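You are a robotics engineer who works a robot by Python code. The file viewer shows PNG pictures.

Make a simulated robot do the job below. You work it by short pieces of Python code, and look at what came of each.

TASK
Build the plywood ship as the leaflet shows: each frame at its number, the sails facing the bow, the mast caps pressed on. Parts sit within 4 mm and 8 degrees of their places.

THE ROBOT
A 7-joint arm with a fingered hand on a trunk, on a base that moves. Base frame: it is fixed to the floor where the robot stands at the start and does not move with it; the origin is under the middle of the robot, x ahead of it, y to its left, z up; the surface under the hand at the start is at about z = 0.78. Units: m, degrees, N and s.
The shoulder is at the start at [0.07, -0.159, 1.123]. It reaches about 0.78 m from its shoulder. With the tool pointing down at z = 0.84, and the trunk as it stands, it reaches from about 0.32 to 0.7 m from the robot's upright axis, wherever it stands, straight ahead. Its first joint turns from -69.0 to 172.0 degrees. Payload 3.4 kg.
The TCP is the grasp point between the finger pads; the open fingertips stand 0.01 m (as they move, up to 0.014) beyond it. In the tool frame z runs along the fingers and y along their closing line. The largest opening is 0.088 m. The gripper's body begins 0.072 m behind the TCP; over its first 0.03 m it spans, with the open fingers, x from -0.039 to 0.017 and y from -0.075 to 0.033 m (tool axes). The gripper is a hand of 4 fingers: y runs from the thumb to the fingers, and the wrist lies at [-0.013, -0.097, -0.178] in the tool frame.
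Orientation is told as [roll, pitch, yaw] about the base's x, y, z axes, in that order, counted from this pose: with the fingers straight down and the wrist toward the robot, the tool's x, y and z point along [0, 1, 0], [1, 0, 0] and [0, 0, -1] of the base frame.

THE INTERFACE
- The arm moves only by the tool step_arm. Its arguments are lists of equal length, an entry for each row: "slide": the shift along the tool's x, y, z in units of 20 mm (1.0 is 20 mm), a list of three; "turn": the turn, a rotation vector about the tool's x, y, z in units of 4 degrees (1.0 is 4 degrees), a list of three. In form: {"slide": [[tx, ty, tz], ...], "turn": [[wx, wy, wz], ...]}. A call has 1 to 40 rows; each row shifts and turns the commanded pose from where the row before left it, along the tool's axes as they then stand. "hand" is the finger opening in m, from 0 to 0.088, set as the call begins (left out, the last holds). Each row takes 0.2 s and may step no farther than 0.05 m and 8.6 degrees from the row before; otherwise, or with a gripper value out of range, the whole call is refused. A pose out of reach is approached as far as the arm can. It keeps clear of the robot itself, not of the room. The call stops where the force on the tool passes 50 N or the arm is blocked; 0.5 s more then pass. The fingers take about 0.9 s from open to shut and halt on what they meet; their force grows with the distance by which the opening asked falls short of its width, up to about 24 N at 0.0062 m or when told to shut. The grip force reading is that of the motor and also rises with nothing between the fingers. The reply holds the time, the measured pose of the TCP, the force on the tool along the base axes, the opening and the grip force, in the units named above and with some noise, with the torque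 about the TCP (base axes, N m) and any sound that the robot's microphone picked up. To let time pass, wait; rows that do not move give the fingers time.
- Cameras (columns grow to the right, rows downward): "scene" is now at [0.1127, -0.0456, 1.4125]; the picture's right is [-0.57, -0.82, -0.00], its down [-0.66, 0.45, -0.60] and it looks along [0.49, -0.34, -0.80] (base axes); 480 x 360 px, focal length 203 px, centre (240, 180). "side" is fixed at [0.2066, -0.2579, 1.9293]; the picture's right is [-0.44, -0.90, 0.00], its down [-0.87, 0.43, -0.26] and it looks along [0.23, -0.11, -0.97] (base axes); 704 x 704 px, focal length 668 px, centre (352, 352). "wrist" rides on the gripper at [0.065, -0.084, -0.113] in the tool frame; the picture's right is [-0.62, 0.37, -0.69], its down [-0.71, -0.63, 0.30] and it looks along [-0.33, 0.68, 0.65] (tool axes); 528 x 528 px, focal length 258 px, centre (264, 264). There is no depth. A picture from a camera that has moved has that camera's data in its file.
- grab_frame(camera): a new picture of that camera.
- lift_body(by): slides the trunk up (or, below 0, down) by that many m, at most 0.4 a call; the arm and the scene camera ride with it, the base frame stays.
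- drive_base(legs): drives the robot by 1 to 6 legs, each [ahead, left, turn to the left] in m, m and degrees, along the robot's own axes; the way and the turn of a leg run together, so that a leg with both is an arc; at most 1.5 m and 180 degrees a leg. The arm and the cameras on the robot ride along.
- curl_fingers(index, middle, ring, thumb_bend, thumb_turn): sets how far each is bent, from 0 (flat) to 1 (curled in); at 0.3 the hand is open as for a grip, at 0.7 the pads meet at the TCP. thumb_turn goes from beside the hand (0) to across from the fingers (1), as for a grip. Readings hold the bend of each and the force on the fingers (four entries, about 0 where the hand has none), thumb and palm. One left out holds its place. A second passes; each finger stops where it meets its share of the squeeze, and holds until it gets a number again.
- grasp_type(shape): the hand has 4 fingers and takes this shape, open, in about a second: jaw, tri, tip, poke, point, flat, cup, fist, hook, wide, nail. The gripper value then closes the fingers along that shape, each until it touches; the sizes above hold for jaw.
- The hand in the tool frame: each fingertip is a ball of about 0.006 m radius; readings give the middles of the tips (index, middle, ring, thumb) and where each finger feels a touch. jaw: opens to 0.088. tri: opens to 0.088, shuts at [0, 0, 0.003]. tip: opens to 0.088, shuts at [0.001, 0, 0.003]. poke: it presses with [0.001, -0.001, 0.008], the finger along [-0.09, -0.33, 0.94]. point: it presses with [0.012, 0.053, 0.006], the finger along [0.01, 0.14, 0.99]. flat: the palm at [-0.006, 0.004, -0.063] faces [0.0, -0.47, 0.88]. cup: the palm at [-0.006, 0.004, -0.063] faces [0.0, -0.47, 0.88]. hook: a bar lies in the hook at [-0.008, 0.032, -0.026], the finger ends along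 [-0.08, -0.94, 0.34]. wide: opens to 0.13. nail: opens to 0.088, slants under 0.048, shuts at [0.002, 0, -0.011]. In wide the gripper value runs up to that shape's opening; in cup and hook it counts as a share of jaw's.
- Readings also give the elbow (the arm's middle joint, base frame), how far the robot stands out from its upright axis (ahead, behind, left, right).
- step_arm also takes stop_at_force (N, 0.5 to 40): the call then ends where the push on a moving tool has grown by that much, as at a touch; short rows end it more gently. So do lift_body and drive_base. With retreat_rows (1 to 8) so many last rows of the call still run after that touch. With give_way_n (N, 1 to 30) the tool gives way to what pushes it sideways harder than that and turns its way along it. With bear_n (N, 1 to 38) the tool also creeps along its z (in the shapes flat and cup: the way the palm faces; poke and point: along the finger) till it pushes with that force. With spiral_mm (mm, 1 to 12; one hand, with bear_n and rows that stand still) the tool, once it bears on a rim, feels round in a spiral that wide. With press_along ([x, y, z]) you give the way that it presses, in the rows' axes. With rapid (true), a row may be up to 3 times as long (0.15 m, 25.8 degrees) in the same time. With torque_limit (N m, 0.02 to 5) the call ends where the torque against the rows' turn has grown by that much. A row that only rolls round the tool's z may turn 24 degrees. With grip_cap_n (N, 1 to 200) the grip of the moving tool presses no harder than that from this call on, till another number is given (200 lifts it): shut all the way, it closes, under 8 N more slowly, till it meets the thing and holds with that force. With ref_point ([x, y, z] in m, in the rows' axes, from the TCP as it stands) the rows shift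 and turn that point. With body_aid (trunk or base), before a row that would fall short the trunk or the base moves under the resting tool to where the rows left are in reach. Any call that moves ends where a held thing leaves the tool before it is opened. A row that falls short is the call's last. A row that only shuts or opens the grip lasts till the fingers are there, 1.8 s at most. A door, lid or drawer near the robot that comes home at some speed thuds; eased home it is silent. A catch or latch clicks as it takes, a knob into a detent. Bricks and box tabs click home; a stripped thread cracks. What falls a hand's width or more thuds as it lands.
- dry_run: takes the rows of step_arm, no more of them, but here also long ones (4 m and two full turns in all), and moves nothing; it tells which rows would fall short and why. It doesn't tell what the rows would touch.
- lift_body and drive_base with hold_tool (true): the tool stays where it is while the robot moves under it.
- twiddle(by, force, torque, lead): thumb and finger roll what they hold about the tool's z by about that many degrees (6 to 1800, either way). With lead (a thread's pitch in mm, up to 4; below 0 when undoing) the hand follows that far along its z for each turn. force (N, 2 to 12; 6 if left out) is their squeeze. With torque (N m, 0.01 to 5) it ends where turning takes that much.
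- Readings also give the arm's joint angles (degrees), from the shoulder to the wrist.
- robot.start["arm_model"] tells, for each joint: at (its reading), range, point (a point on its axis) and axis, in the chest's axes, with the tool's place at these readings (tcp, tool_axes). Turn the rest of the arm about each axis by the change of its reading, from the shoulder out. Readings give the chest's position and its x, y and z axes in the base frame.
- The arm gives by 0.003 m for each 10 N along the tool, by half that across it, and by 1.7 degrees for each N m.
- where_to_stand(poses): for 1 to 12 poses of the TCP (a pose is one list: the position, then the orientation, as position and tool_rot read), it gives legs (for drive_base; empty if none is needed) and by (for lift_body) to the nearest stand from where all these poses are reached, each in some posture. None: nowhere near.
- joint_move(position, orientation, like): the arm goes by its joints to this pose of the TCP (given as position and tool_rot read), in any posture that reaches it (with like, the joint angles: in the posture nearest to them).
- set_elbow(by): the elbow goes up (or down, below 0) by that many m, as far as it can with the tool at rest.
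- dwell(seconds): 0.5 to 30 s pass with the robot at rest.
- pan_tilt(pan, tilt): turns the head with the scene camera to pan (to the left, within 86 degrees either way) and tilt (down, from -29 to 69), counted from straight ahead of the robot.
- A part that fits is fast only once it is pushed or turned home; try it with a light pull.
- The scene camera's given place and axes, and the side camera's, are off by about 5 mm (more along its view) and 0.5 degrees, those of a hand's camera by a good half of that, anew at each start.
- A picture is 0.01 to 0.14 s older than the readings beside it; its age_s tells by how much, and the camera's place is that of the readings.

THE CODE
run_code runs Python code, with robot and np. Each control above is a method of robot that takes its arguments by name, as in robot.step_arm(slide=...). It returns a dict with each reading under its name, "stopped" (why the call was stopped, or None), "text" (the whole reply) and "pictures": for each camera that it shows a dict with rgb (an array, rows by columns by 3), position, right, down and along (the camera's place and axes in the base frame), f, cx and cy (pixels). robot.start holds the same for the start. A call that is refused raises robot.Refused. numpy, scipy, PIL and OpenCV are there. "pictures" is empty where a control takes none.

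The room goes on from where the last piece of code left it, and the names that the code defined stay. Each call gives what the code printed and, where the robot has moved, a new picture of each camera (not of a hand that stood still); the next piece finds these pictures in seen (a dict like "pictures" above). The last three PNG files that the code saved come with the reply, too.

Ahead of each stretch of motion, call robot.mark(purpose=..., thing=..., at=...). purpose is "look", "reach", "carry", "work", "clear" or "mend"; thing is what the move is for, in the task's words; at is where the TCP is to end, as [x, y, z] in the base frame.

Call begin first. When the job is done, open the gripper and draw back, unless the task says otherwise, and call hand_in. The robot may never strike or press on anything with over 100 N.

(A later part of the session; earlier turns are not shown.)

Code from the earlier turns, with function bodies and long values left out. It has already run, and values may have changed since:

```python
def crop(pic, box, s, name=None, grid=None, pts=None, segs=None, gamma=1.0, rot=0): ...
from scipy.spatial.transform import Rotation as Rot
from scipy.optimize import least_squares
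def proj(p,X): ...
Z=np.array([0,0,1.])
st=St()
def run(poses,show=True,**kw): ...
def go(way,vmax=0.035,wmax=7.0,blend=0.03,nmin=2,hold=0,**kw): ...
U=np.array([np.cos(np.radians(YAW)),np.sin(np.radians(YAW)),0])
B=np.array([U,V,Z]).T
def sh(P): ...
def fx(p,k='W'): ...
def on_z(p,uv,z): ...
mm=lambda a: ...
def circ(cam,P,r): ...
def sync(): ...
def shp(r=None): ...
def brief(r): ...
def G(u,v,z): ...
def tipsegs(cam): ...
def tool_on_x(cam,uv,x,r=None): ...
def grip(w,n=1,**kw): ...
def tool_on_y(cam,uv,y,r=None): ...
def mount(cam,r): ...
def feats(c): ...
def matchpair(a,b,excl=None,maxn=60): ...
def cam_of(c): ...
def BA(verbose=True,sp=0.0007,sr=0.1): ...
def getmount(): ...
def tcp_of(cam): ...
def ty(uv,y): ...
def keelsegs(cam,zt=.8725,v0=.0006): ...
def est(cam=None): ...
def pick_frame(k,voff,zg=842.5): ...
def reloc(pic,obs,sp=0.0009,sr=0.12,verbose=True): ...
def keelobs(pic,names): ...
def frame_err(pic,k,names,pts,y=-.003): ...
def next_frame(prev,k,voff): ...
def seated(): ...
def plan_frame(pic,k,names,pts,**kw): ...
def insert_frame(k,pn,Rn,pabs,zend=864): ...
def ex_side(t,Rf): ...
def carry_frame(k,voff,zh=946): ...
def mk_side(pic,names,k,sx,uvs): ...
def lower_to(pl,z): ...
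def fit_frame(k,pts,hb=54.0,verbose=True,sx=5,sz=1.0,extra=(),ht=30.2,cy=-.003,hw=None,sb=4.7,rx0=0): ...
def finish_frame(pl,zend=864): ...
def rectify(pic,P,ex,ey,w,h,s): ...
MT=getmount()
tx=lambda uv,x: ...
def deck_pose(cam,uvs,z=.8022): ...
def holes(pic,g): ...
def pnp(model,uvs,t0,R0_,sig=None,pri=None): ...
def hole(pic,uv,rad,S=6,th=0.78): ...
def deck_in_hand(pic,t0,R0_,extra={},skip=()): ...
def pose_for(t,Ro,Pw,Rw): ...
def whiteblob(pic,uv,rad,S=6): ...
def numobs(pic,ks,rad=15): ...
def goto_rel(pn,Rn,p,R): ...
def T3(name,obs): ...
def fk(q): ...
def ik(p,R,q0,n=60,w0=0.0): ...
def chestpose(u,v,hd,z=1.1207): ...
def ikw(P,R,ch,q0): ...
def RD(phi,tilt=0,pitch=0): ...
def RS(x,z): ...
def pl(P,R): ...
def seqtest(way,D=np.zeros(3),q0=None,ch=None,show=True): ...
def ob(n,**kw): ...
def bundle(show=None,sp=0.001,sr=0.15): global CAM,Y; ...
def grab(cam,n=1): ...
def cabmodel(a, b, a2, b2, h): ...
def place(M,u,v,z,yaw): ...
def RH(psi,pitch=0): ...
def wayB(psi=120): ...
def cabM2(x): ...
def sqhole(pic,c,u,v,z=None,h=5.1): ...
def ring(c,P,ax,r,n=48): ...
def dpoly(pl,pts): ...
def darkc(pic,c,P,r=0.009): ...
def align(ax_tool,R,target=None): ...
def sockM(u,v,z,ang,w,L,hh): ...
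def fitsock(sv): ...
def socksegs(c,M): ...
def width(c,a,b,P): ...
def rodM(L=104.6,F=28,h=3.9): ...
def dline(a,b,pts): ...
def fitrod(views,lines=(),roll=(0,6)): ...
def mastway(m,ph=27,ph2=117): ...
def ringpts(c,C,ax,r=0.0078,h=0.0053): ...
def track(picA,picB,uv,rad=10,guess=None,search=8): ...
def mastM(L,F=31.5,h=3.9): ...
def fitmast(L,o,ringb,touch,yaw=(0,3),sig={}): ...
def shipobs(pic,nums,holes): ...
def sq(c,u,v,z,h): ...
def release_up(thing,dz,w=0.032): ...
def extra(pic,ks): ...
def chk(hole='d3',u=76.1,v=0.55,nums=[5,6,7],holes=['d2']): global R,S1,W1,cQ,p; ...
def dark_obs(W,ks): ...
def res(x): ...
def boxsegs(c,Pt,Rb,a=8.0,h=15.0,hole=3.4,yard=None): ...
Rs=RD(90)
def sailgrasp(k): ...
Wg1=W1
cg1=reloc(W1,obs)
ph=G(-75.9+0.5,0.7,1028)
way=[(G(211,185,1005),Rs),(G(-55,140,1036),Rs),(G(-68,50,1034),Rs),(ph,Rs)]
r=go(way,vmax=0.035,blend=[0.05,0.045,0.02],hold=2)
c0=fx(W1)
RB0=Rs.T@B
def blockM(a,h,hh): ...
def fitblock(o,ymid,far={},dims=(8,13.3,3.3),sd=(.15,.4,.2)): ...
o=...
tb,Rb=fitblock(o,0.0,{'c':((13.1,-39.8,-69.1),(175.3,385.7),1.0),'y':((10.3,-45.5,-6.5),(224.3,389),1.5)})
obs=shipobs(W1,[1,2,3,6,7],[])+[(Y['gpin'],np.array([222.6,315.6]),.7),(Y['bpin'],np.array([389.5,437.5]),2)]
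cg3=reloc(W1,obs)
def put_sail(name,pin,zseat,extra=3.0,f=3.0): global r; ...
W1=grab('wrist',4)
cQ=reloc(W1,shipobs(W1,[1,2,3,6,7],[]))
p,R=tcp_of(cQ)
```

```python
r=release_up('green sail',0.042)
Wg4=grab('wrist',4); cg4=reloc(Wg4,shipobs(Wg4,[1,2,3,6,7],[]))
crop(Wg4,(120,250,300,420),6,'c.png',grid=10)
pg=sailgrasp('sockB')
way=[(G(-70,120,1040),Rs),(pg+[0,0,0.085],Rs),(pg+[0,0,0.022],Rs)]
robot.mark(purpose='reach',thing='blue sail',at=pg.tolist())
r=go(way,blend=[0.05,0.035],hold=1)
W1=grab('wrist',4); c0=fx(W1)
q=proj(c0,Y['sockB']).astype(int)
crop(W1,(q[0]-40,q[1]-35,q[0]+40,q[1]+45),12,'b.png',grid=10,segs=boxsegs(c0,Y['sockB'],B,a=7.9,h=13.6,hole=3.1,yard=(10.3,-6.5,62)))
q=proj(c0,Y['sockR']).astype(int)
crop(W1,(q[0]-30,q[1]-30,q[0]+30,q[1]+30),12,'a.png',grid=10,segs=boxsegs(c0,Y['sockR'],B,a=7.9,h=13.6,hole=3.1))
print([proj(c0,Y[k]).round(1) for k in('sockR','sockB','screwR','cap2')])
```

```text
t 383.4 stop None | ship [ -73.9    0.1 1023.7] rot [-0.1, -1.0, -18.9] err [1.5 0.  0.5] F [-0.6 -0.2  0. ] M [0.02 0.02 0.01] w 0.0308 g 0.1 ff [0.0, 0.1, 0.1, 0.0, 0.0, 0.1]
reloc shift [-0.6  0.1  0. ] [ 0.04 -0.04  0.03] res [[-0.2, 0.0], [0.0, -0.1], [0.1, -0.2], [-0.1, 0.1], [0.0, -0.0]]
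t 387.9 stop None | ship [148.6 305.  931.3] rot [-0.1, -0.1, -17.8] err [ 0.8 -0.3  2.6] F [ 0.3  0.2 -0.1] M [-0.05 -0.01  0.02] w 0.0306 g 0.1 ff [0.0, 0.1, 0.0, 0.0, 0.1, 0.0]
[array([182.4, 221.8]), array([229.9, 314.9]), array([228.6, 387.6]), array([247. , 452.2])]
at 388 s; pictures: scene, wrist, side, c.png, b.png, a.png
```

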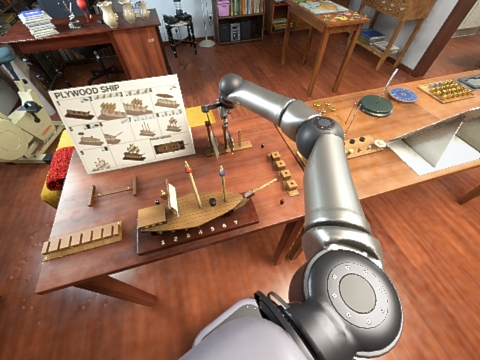

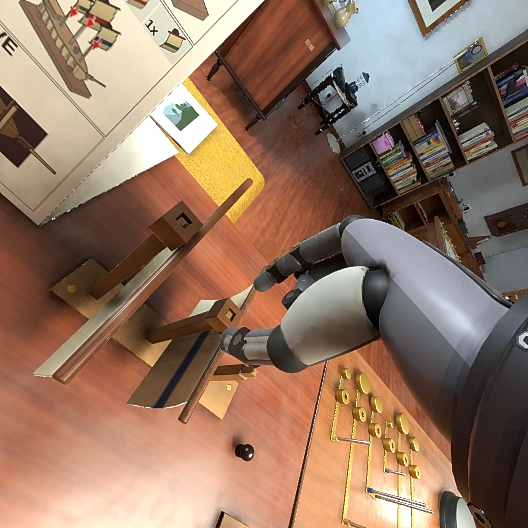

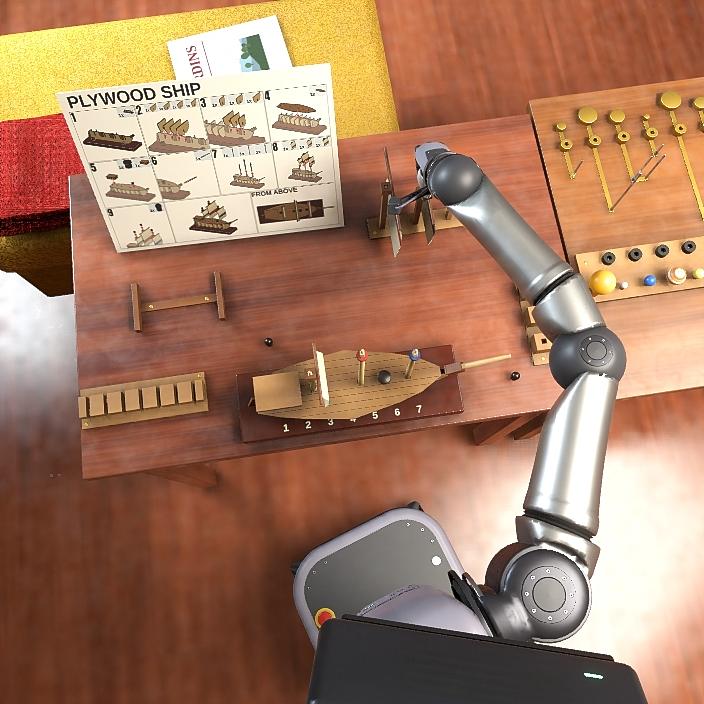

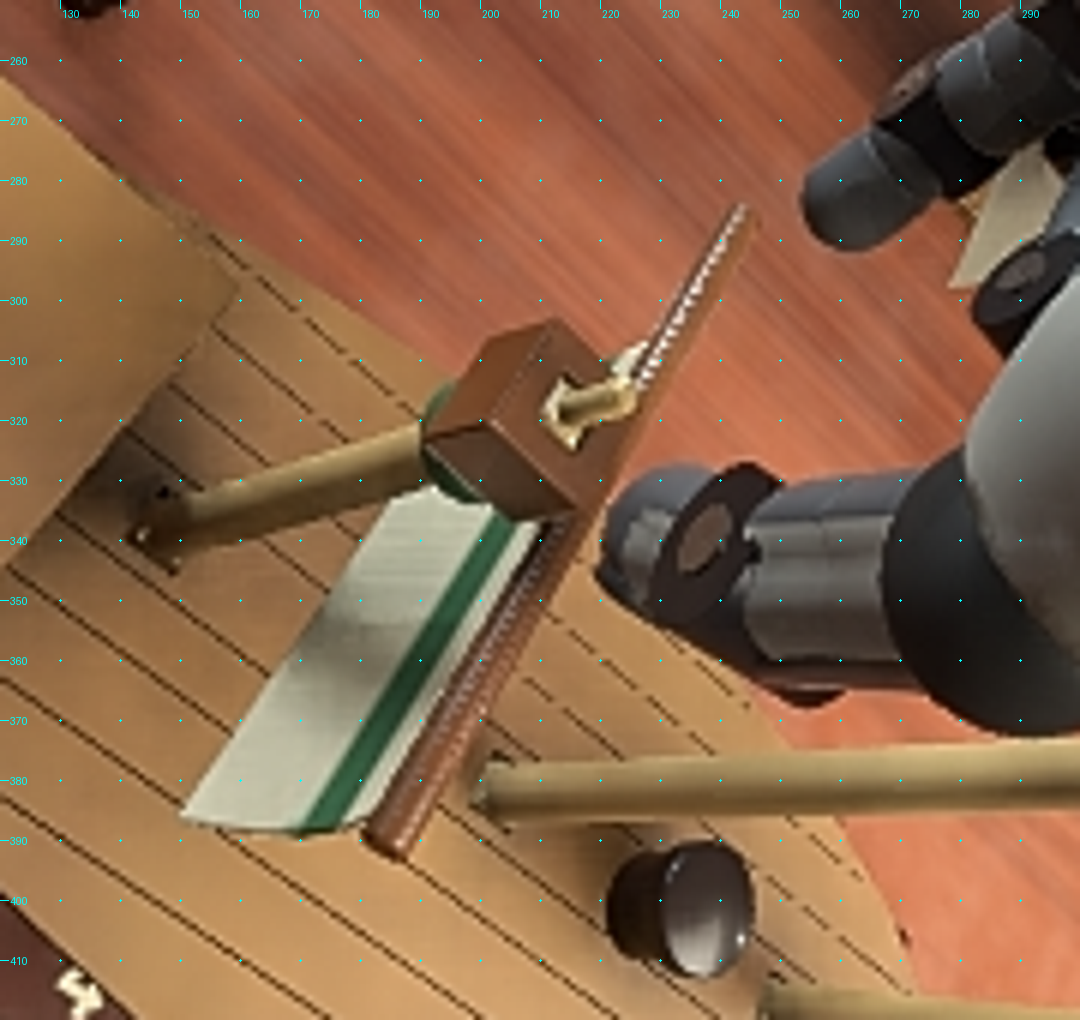

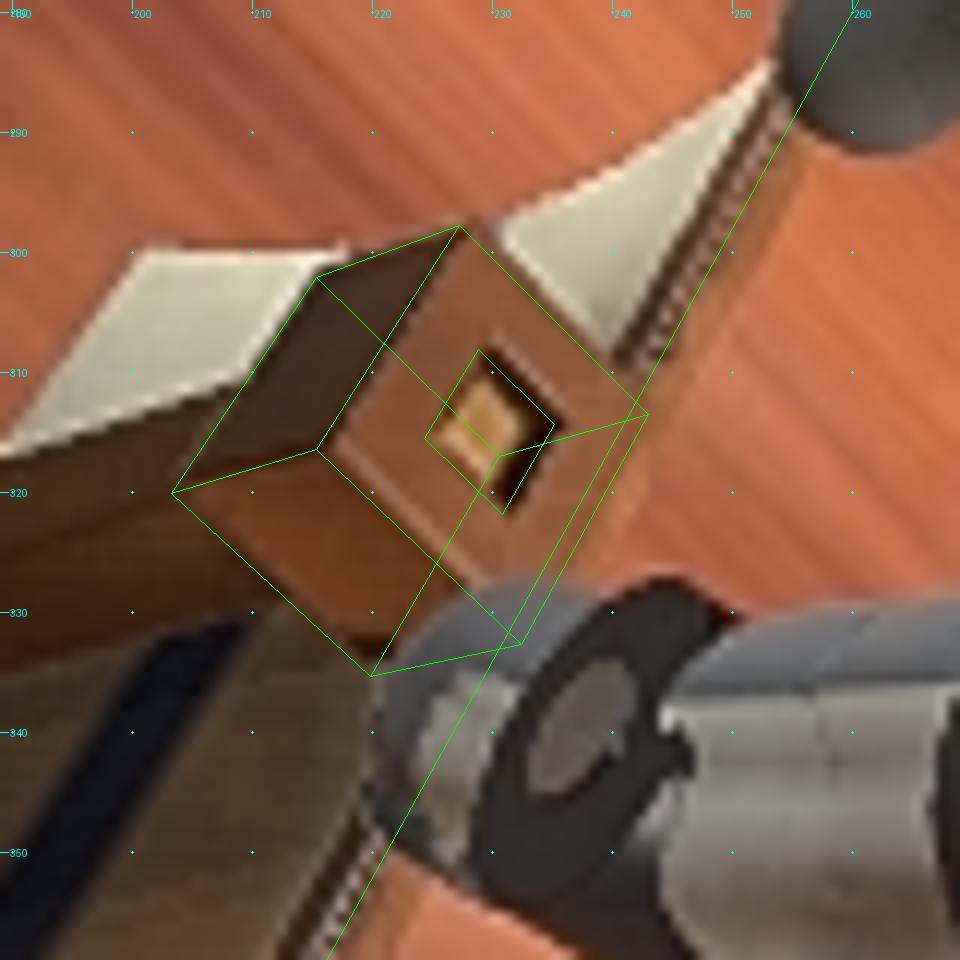

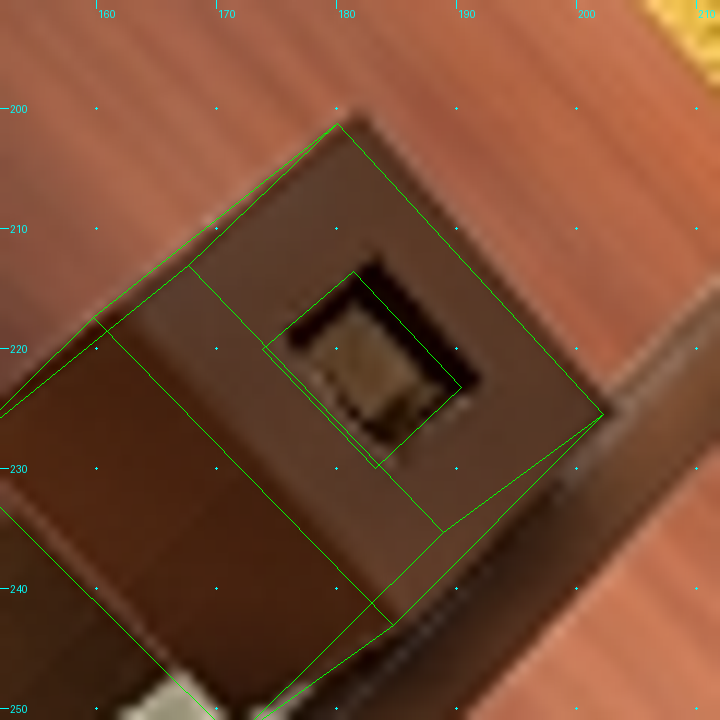

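```python
GS=np.array([0.0002,0.0,0.0023]); pg=sailgrasp('sockB')
Wb5=W1
obs=[(Y['sockB'],np.array([230.7,314.8]),.4),(Y['sockR'],np.array([184.0,221.0]),.8),(Y['cap2'],track(Wg1,W1,(231.9,427.9),rad=9,guess=(247,452),search=4)[0],1.0)]
cb5=reloc(W1,obs); p,R=tcp_of(cb5); print(mm(sh(p)))
pc,Rc=goto_rel(pg,Rs,p,R); print(mm(sh(pc)))
robot.mark(purpose='reach',thing='blue sail',at=pg.tolist())
r=go([(pc+[0,0,0.014],Rc),(pc,Rc)],blend=0.004,vmax=0.012,stop_at_force=2.5)
W1=grab('wrist',4); c0=fx(W1)
crop(W1,(210,260,290,345),12,'b.png',grid=10,segs=boxsegs(MT,GS-[0,0,0.0068],Rs.T@B,a=7.9,h=13.6,hole=3.1,yard=(10.3,-6.5,45)))
```

```text
reloc shift [-0.2 -0.3 -0.4] [ 0.    0.   -0.04] res [[0.0, -0.1], [-0.4, 0.4], [0.7, 0.1]]
[148.1 305.4 929.6]
[148.3 304.7 905.9]
t 389.4 stop None | ship [150.5 304.2 908.9] rot [0.1, 0.3, -17.9] err [ 2.2 -0.5  3. ] F [-0.4 -0.6 -0.6] M [-0.02 -0.02  0.01] w 0.0306 g 0.1 ff [0.0, 0.0, 0.1, 0.0, 0.1, 0.0]
at 389 s; pictures: scene, wrist, side, b.png
```

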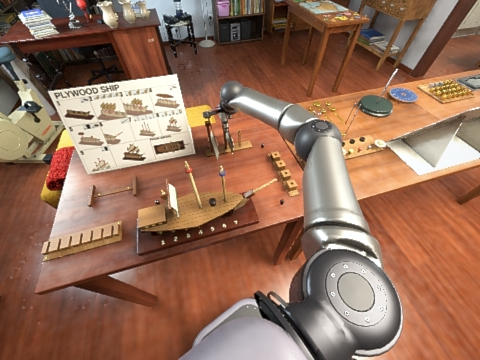

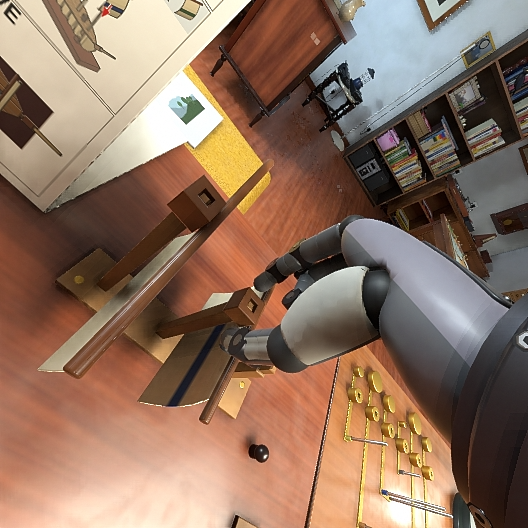

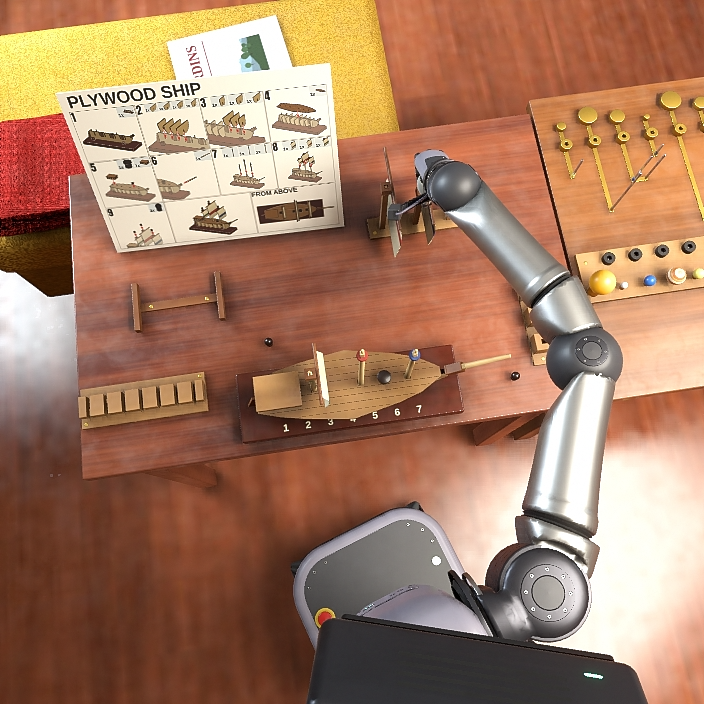

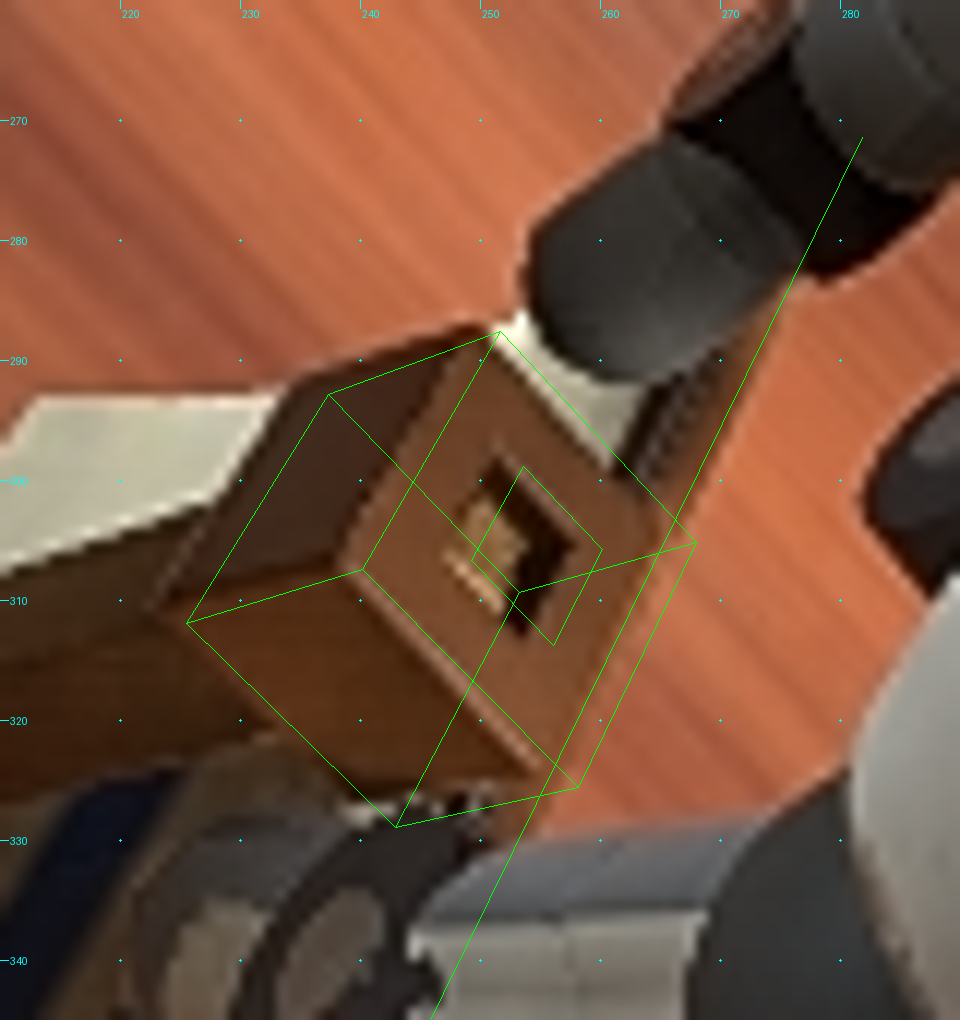

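```python
pc=st.p-0.0014*U-[0,0,0.0006]
robot.mark(purpose='reach',thing='blue sail',at=pc.tolist())
r=run([(pc,st.R)])
r=grip(0.0,1,grip_cap_n=14)
print(r['fingertips'])
W1=grab('wrist',4); c0=fx(W1)
crop(W1,(210,260,290,345),12,'b.png',grid=10,segs=boxsegs(MT,GS-[0,0,0.0068],Rs.T@B,a=7.9,h=13.6,hole=3.1,yard=(10.3,-6.5,45)))
```

```text
t 390.3 stop None | ship [147.8 304.4 907.2] rot [0.1, 0.3, -17.9] err [ 0.9 -0.3  1.9] F [ 0.1 -0.3 -0.2] M [ 0.03  0.01 -0.03] w 0.0306 g 0.1 ff [0.0, 0.1, 0.0, 0.1, 0.0, 0.0]
t 392.0 stop None | ship [147.7 304.4 907. ] rot [0.1, 0.3, -17.9] err [ 0.8 -0.2  1.7] F [-0.2  0.6 -0.3] M [ 0.02  0.02 -0.01] w 0.01 g 13.5 ff [14.4, 0.0, 0.1, 0.1, 13.9, 0.1]
    {'mean force': [0.29, -0.09, 0.03], 'touch': [[-0.0009, 0.0078, 0.0029], None, None, [0.0003, -0.0073, 0.0012]]}
[[-0.0004, 0.0113, 0.0032], [-0.0074, -0.0025, -0.0452], [-0.021, -0.0051, -0.0504], [0.0003, -0.0114, 0.0014]]
at 392 s; pictures: scene, wrist, side, b.png
```

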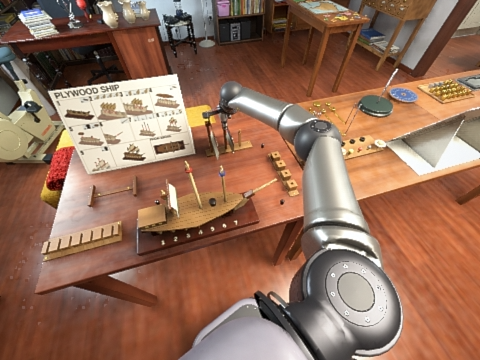

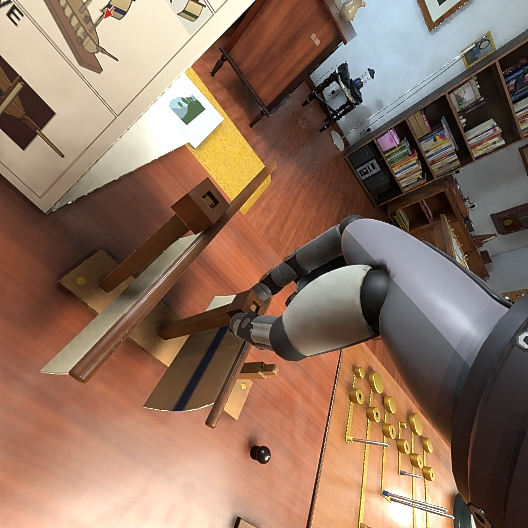

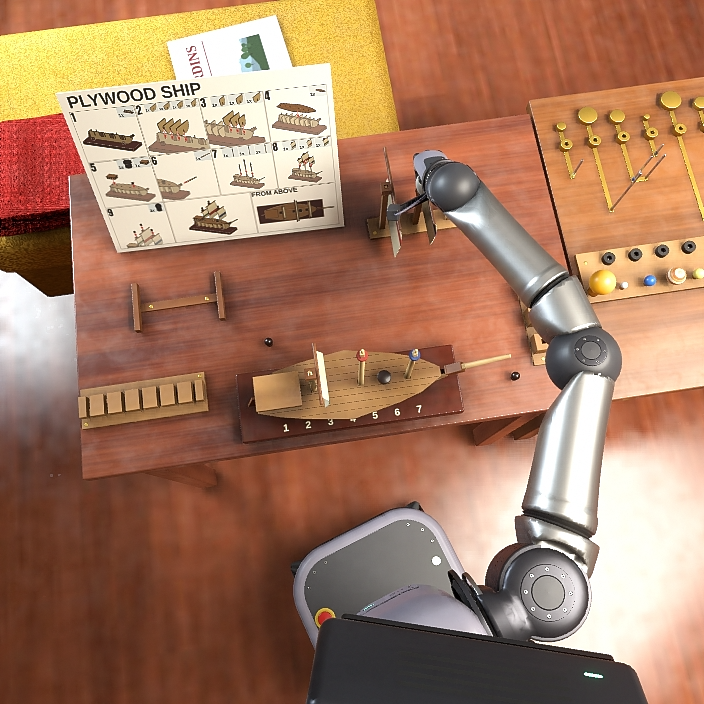

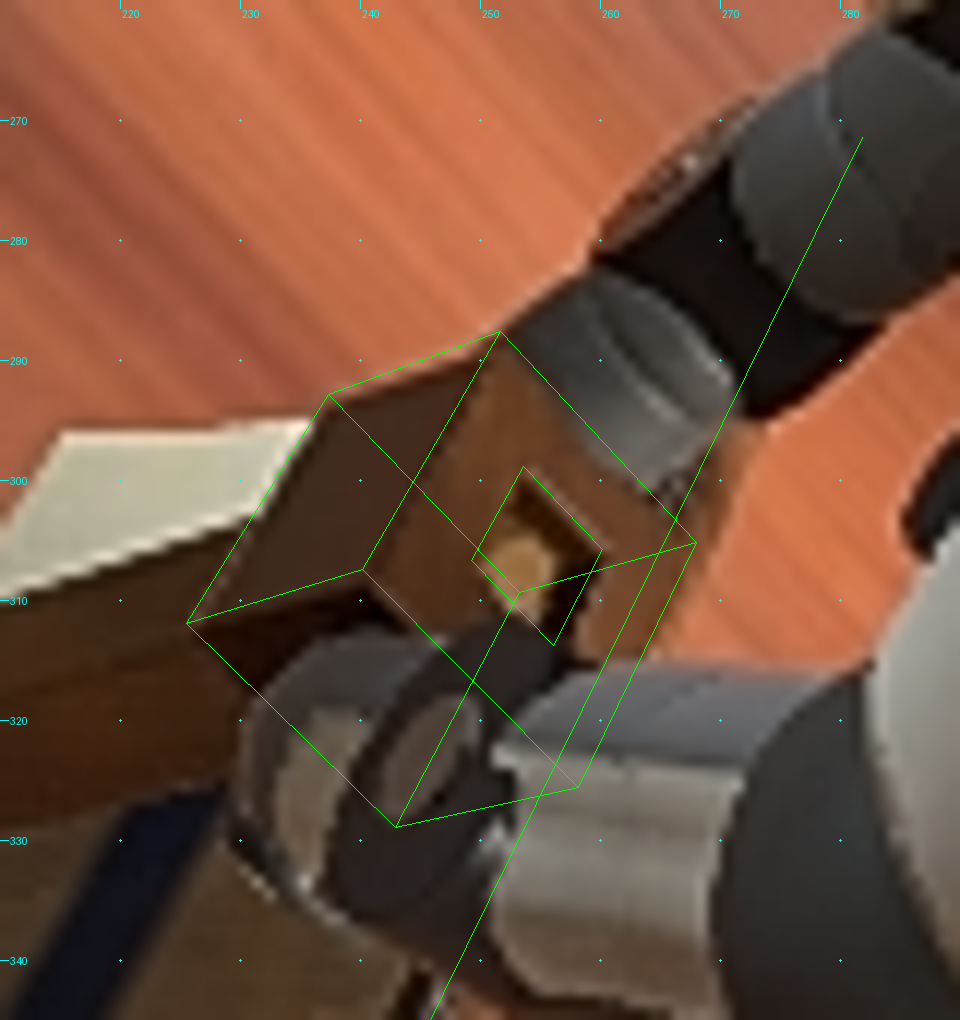

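```python
ph=G(76.2,0.3,1066)
robot.mark(purpose='carry',thing='blue sail',at=ph.tolist())
r=go([(st.p+[0,0,0.028],None)],vmax=0.01,stop_at_force=5)
if not r['stopped'] and r['finger forces'][0]>8:
    way=[(G(149,175,1040),Rs),(G(85,110,1073),Rs),(G(83,45,1072),Rs),(ph,Rs)]
    r=go(way,vmax=0.035,blend=[0.05,0.03,0.02],hold=2)
print(r['fingertips'])
W1=grab('wrist',4); c0=fx(W1)
crop(W1,(0,0,528,528),2,'a.png',grid=50,pts=[proj(c0,Y[k]) for k in('gpin','rpin','bpin','cap1')])
crop(W1,(190,270,280,350),12,'b.png',grid=10,pts=[proj(c0,Y['bpin'])],segs=[ring(c0,Y['bpin']-[0,0,dz],Z,0.00773,40) for dz in(.0262,.0315)])
crop(W1,(130,370,250,450),8,'c.png',grid=10)
```

```text
t 393.8 stop None | ship [147.8 305.  935.6] rot [0.1, 0.3, -17.9] err [0.9 0.3 2.3] F [-0.1 -0.3  0.2] M [-0.02 -0.02  0.04] w 0.0099 g 14.2 ff [14.0, 0.1, 0.0, 0.0, 14.1, 0.1]
    {'touch': [[0.0013, 0.0085, 0.0041], None, None, [-0.0004, -0.0082, 0.0016]]}
t 397.7 stop None | ship [  76.5    1.2 1066.8] rot [-0.2, -0.2, -18.0] err [0.3 0.9 0.8] F [-0.3  0.5  0.5] M [0.01 0.01 0.  ] w 0.0099 g 13.7 ff [14.0, 0.0, 0.1, 0.0, 14.3, 0.0]
    {'mean force': [-0.17, 0.19, -0.35], 'touch': [[0.0013, 0.0078, 0.0036], None, None, [0.0014, -0.0078, 0.0021]]}
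[[0.0005, 0.0111, 0.0039], [-0.0065, -0.0022, -0.0493], [-0.0212, -0.0032, -0.0558], [0.0021, -0.0124, 0.0027]]
at 398 s; pictures: scene, wrist, side, a.png, b.png, c.png
```

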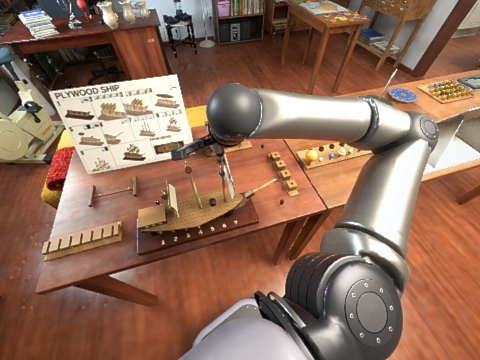

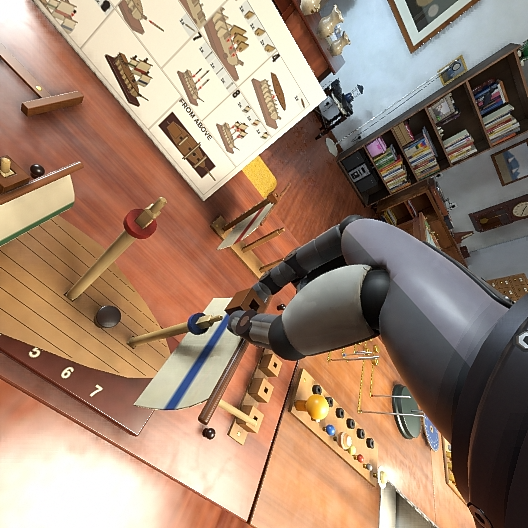

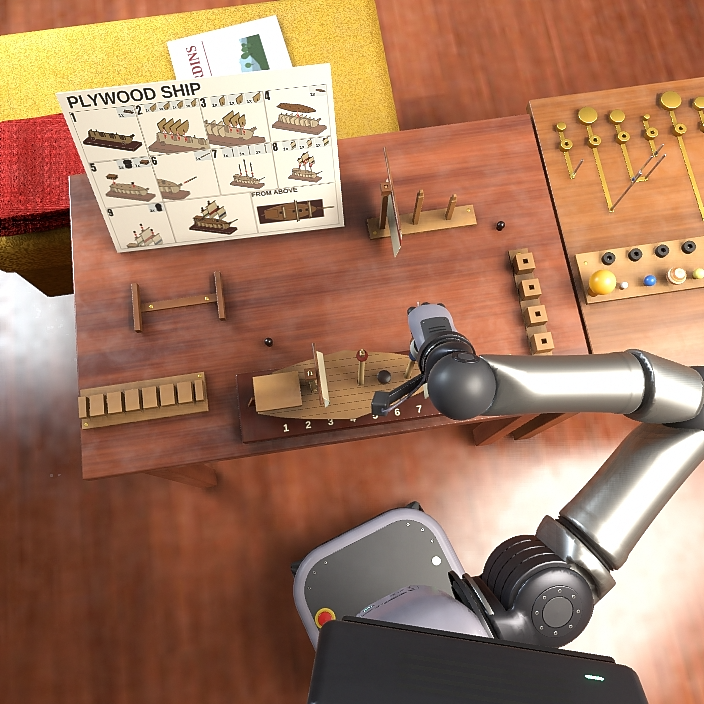

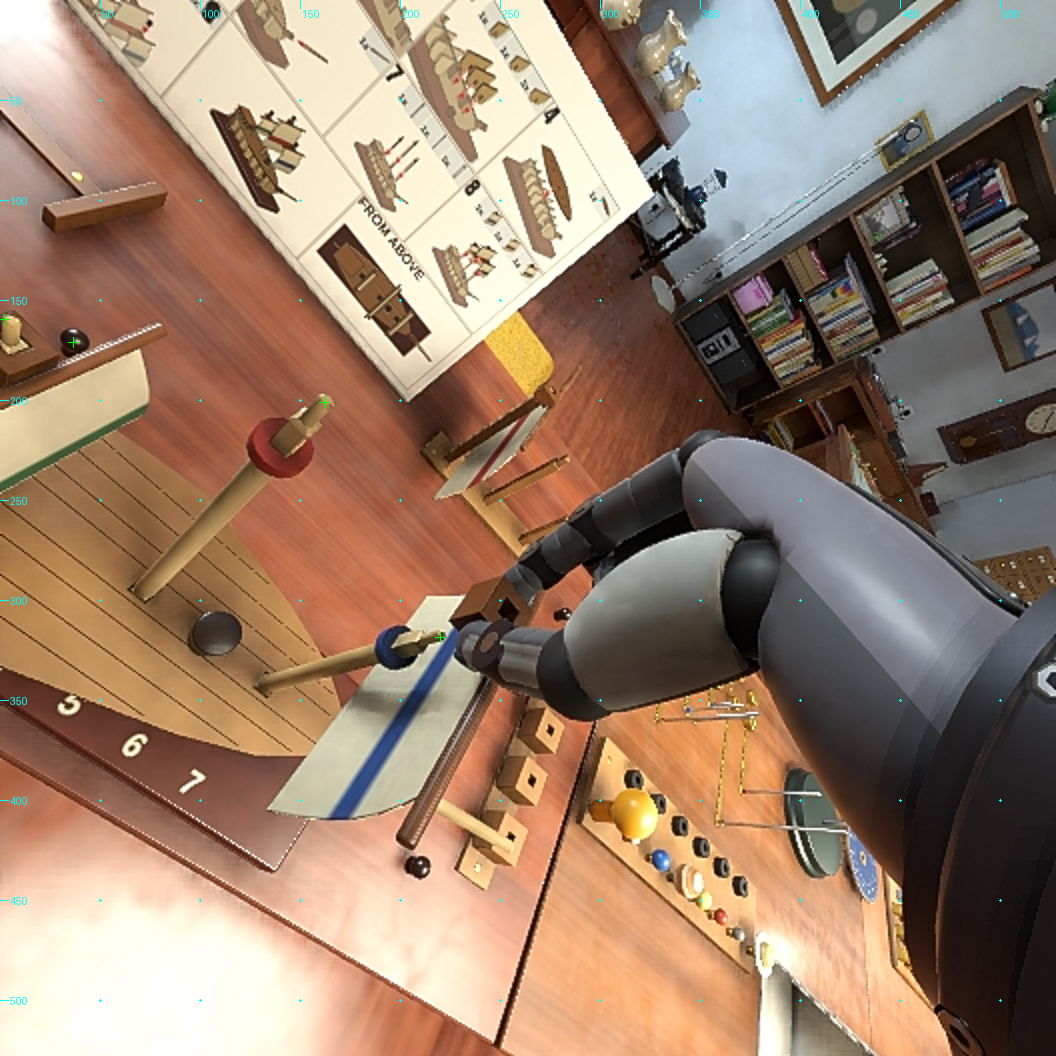

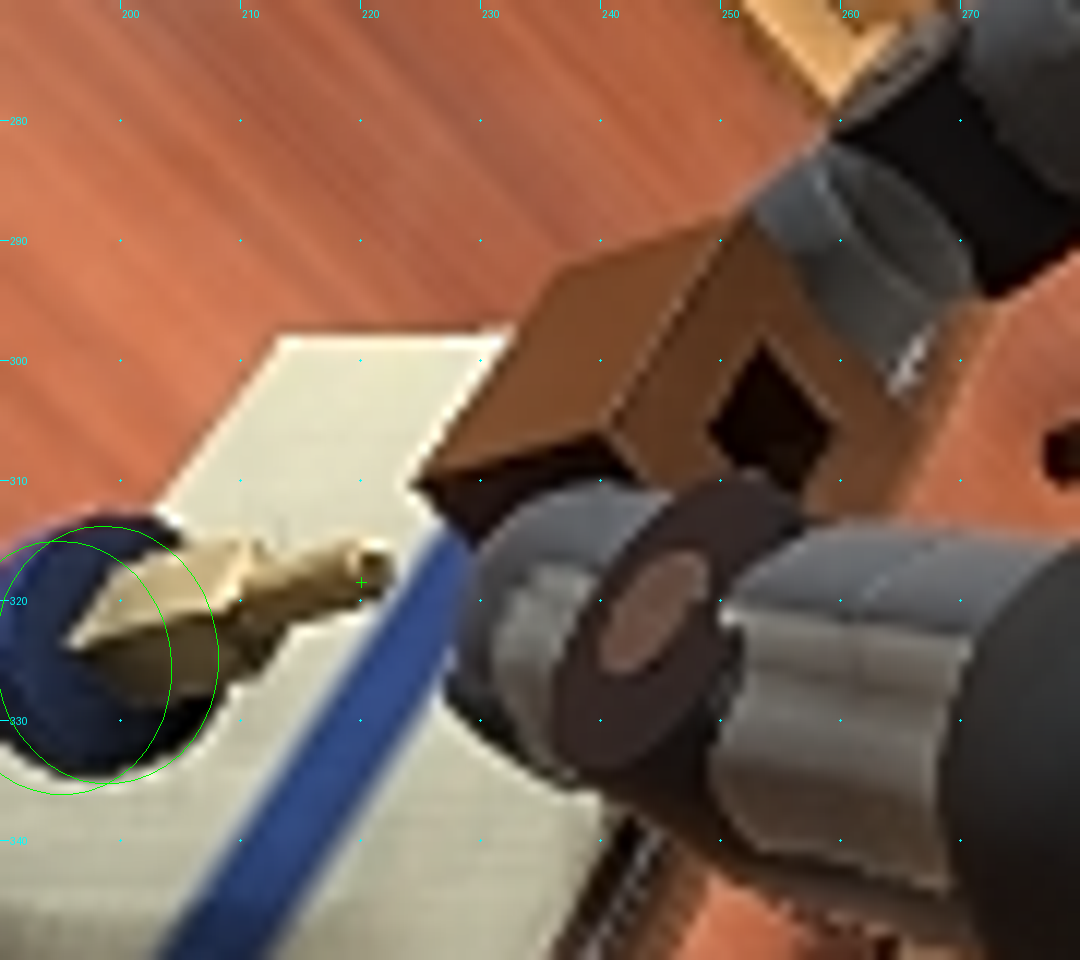

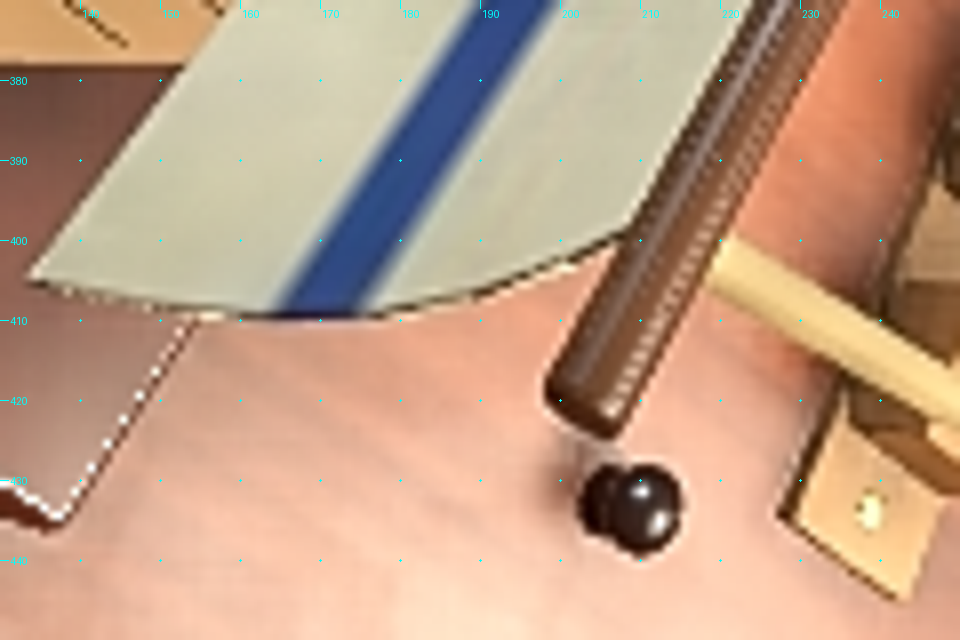

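```python
Pn=T3('near',[(CAM['Wh'],(76.5,432.7)),(cb5,(127.5,404.5))]); Pf=T3('far',[(CAM['Wh'],(144.5,318.5)),(cb5,(201,300))])
cn=(B.T@(Pn-Y['sockB']))*1000; cf=(B.T@(Pf-Y['sockB']))*1000; print(cn.round(1),cf.round(1))
o={'tbf':(251.9,287.6),'tbn':(240.2,305.8),'bbn':(224.2,310.2),'bbf':(236.5,292.5),'hbf':(253.7,298.4),'hff':(259.5,305.7),'hbn':(249.0,305.6)}
tb,Rb=fitblock(o,-0.3,{'c':(cn,(133.8,404.6),2.0),'d':(cf,(213.2,298.2),2.0),'y':((10.3,-62,-6.5),(203,421),2)},dims=(7.9,13.6,3.1),sd=(.1,.2,.1))
Wb6=W1
obs=shipobs(W1,[5,6,7],[])+[(Y['bpin'],np.array([221.3,317.5]),.8),(Y['rpin'],np.array([162.3,201]),1.5),(Y['cap1'],np.array([37,170.8]),1)]
cb6=reloc(W1,obs); p,R=tcp_of(cb6); print(mm(sh(p)),'hole bottom',mm(sh(p+R@tb)),'axes',(B.T@R@Rb).round(3))
print('pin',mm(on_z(cb6,(221.3,317.5),1.038)))
```

```text
near [162.8 250.1 803.3] [[0.3, 0.4], [-0.2, -0.3]]
far [161.1 360.7 803.8] [[-0.0, -0.0], [0.0, 0.0]]
[  14.3  -54.7 -107.6] [  12.6   55.9 -107.1]
top [ 0.71 -0.   -4.55] rot [-1.18  0.73 -2.78] [ 7.87 13.78  3.07] sd [0.26 0.32 0.45 0.46 0.53 0.55] max 1.7
reloc shift [-0.1 -0.4 -0.3] [-0.06 -0.    0.04] res [[0.8, -1.0], [-0.3, 0.4], [-0.3, 0.4], [-0.5, 0.4], [0.6, -0.7], [-0.2, 0.1]]
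[  75.4    1.  1067.4] hole bottom [  74.5    0.7 1058.2] axes [[ 0.999  0.049  0.009]
 [-0.049  0.999  0.017]
 [-0.008 -0.017  1.   ]]
pin [  76.1    0.6 1038. ]
at 398 s; pictures: none, as the robot has not moved
```

```python
put_sail('blue sail',G(76.1,0.5,1038.0),1012.2)
W1=grab('wrist',4)
cQ=reloc(W1,shipobs(W1,[6,7],[])); p,R=tcp_of(cQ); print(mm(sh(p)),'hole bottom',mm(sh(p+R@tb)))
crop(W1,(190,270,280,350),12,'b.png',grid=10,pts=[proj(cQ,Y['bpin'])],segs=[ring(cQ,Y['bpin']-[0,0,dz],Z,0.00773,40) for dz in(.0262,.0315)])
```

```text
shift [ 1.5 -0.3  0. ] depth 46.0 gap 20.2
t 401.2 stop stopped in row 14: the force on the tool changed by as much as was asked; the commanded pose now lies on the row's line, as far along as the tool got | ship [  78.     0.5 1022.6] rot [-0.8, -1.1, -14.9] err [0. 0. 0.] F [0.5 0.9 1.6] M [ 0.02  0.02 -0.01] w 0.0092 g 14.0 ff [14.6, 0.1, 0.1, 0.0, 14.9, 0.0]
    {'touch': [[0.001, 0.0078, 0.003], None, None, [-0.0002, -0.0082, 0.0033]], 'stopped in row 14': "the force on the tool changed by as much as was asked; the commanded pose now lies on the row's line, as far along as the tool got"}
reloc shift [-0.4  0.1 -0.1] [ 0.02 -0.02  0.03] res [[-0.0, -0.1], [-0.1, -0.0]]
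[  78.     0.2 1021. ] hole bottom [  77.3    0.1 1011.7]
at 401 s; pictures: scene, wrist, side, b.png
```

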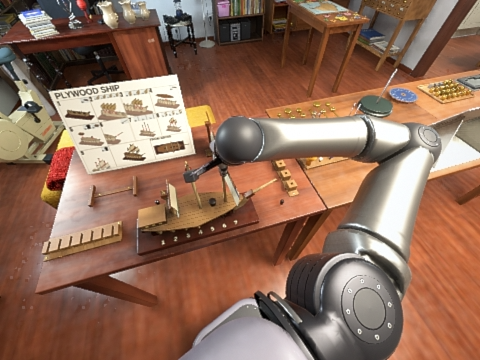

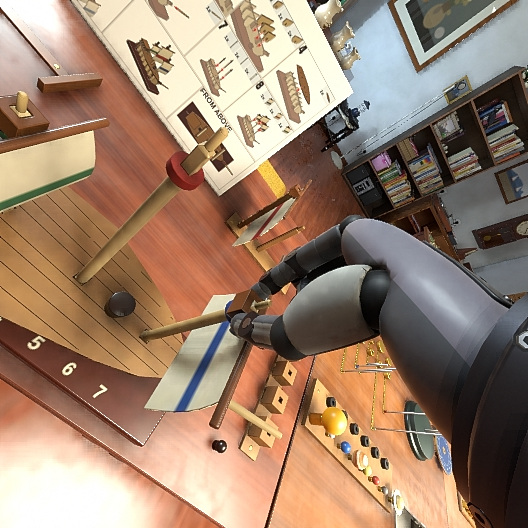

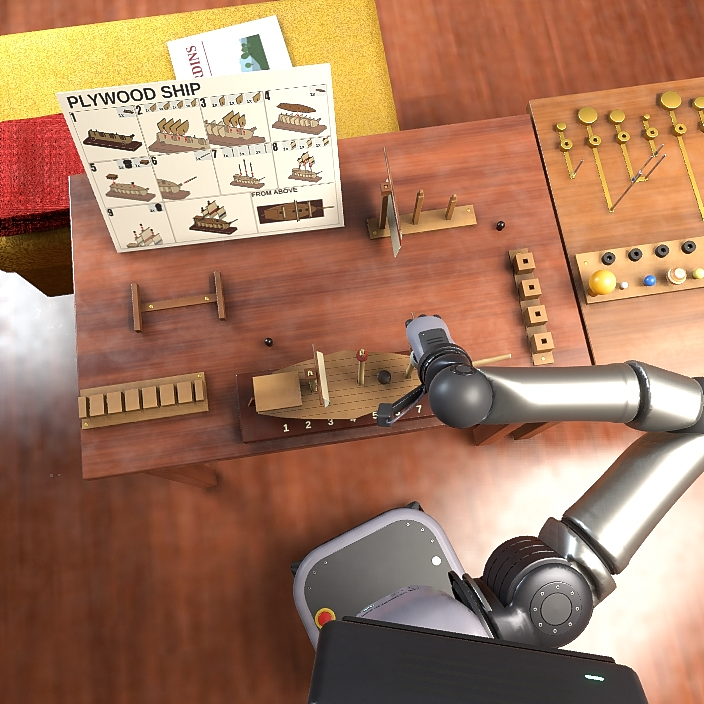

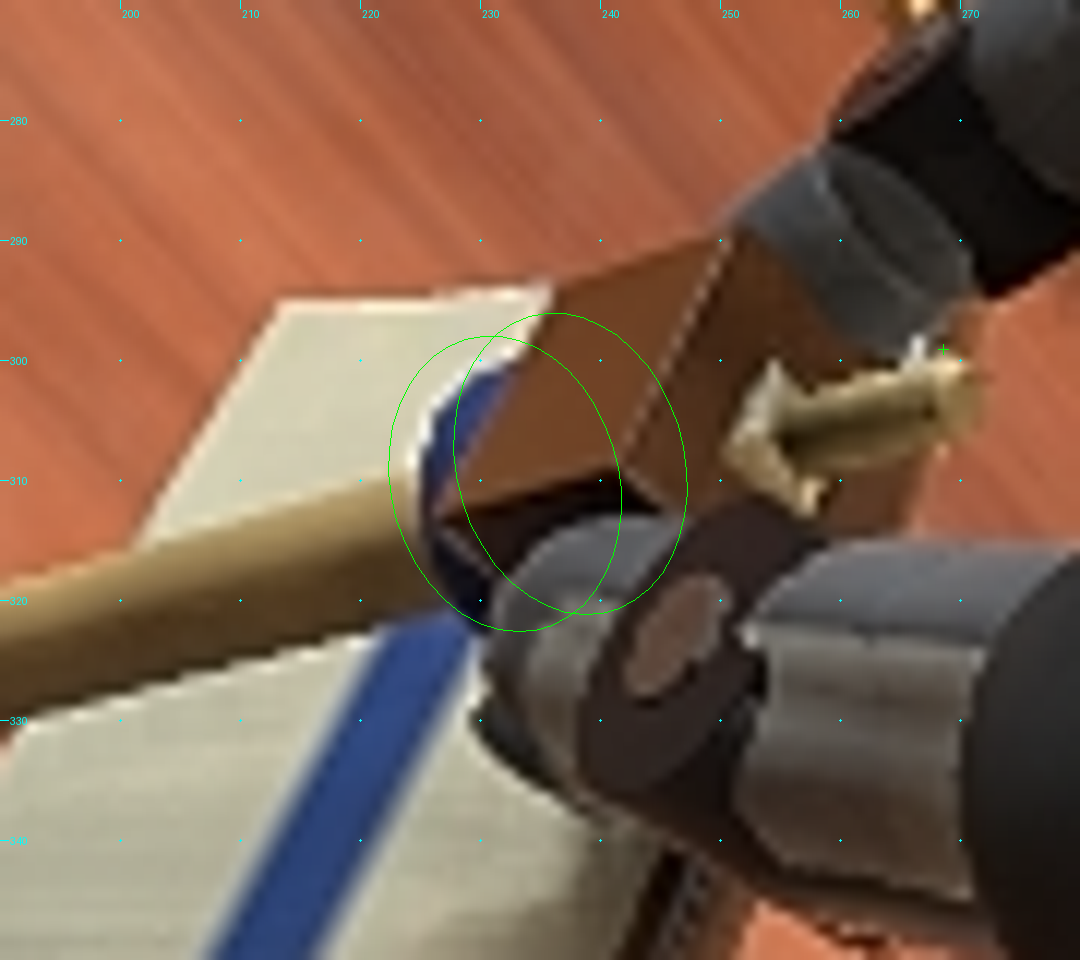

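```python
r=release_up('blue sail',0.042)
Wb7=grab('wrist',4); cb7=reloc(Wb7,shipobs(Wb7,[6,7],[])+[(Y['cap1'],darkc(Wb7,fx(Wb7),Y['cap1'],0.008),1.5)])
crop(Wb7,(100,250,280,430),6,'c.png',grid=10,pts=[proj(cb7,Y['bpin'])])
Y['sockR']=T3('sockR',[(cg1,(106.3,23.7)),(cb5,(184.0,221.0)),(CAM['Wh'],(61.3,297.8))])
pg=sailgrasp('sockR')
way=[(G(80,120,1070),Rs),(pg+[0,0,0.075],Rs),(pg+[0,0,0.022],Rs)]
robot.mark(purpose='reach',thing='red sail',at=pg.tolist())
r=go(way,blend=[0.05,0.035],hold=1)
W1=grab('wrist',4); c0=fx(W1)
q=proj(c0,Y['sockR']).astype(int)
crop(W1,(q[0]-40,q[1]-35,q[0]+40,q[1]+45),12,'b.png',grid=10,segs=boxsegs(c0,Y['sockR'],B,a=7.9,h=13.6,hole=3.1,yard=(10.3,-6.5,62)))
print([proj(c0,Y[k]).round(1) for k in('sockR','screwL','screwR','cap2')])
```

```text
t 403.7 stop None | ship [  77.9   -0.9 1062.2] rot [-0.8, -1.1, -14.9] err [-0.2 -1.4 -2.4] F [0.9 0.7 1.1] M [0.01 0.   0.02] w 0.0313 g 0.0 ff [0.1, 0.0, 0.1, 0.0, 0.0, 0.0]
reloc shift [-0.1 -0.6  0.2] [-0.02 -0.06 -0.01] res [[0.1, 0.1], [-0.1, 0.2], [-0.5, -1.9]]
sockR [ 86.4 304.5 941.3] [[0.0, -0.0], [-0.1, -0.0], [0.1, 0.0]]
t 407.5 stop None | ship [ 87.9 303.2 956.6] rot [-0.2, 0.0, -18.1] err [ 1.3 -1.3 -2.5] F [0.  1.2 0.2] M [0.02 0.01 0.  ] w 0.0314 g 0.1 ff [0.0, 0.0, 0.0, 0.1, 0.0, 0.0]
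[array([233. , 308.6]), array([122.1, 334.9]), array([248.8, 410.2]), array([265.7, 467.3])]
at 407 s; pictures: scene, wrist, side, c.png, b.png
```

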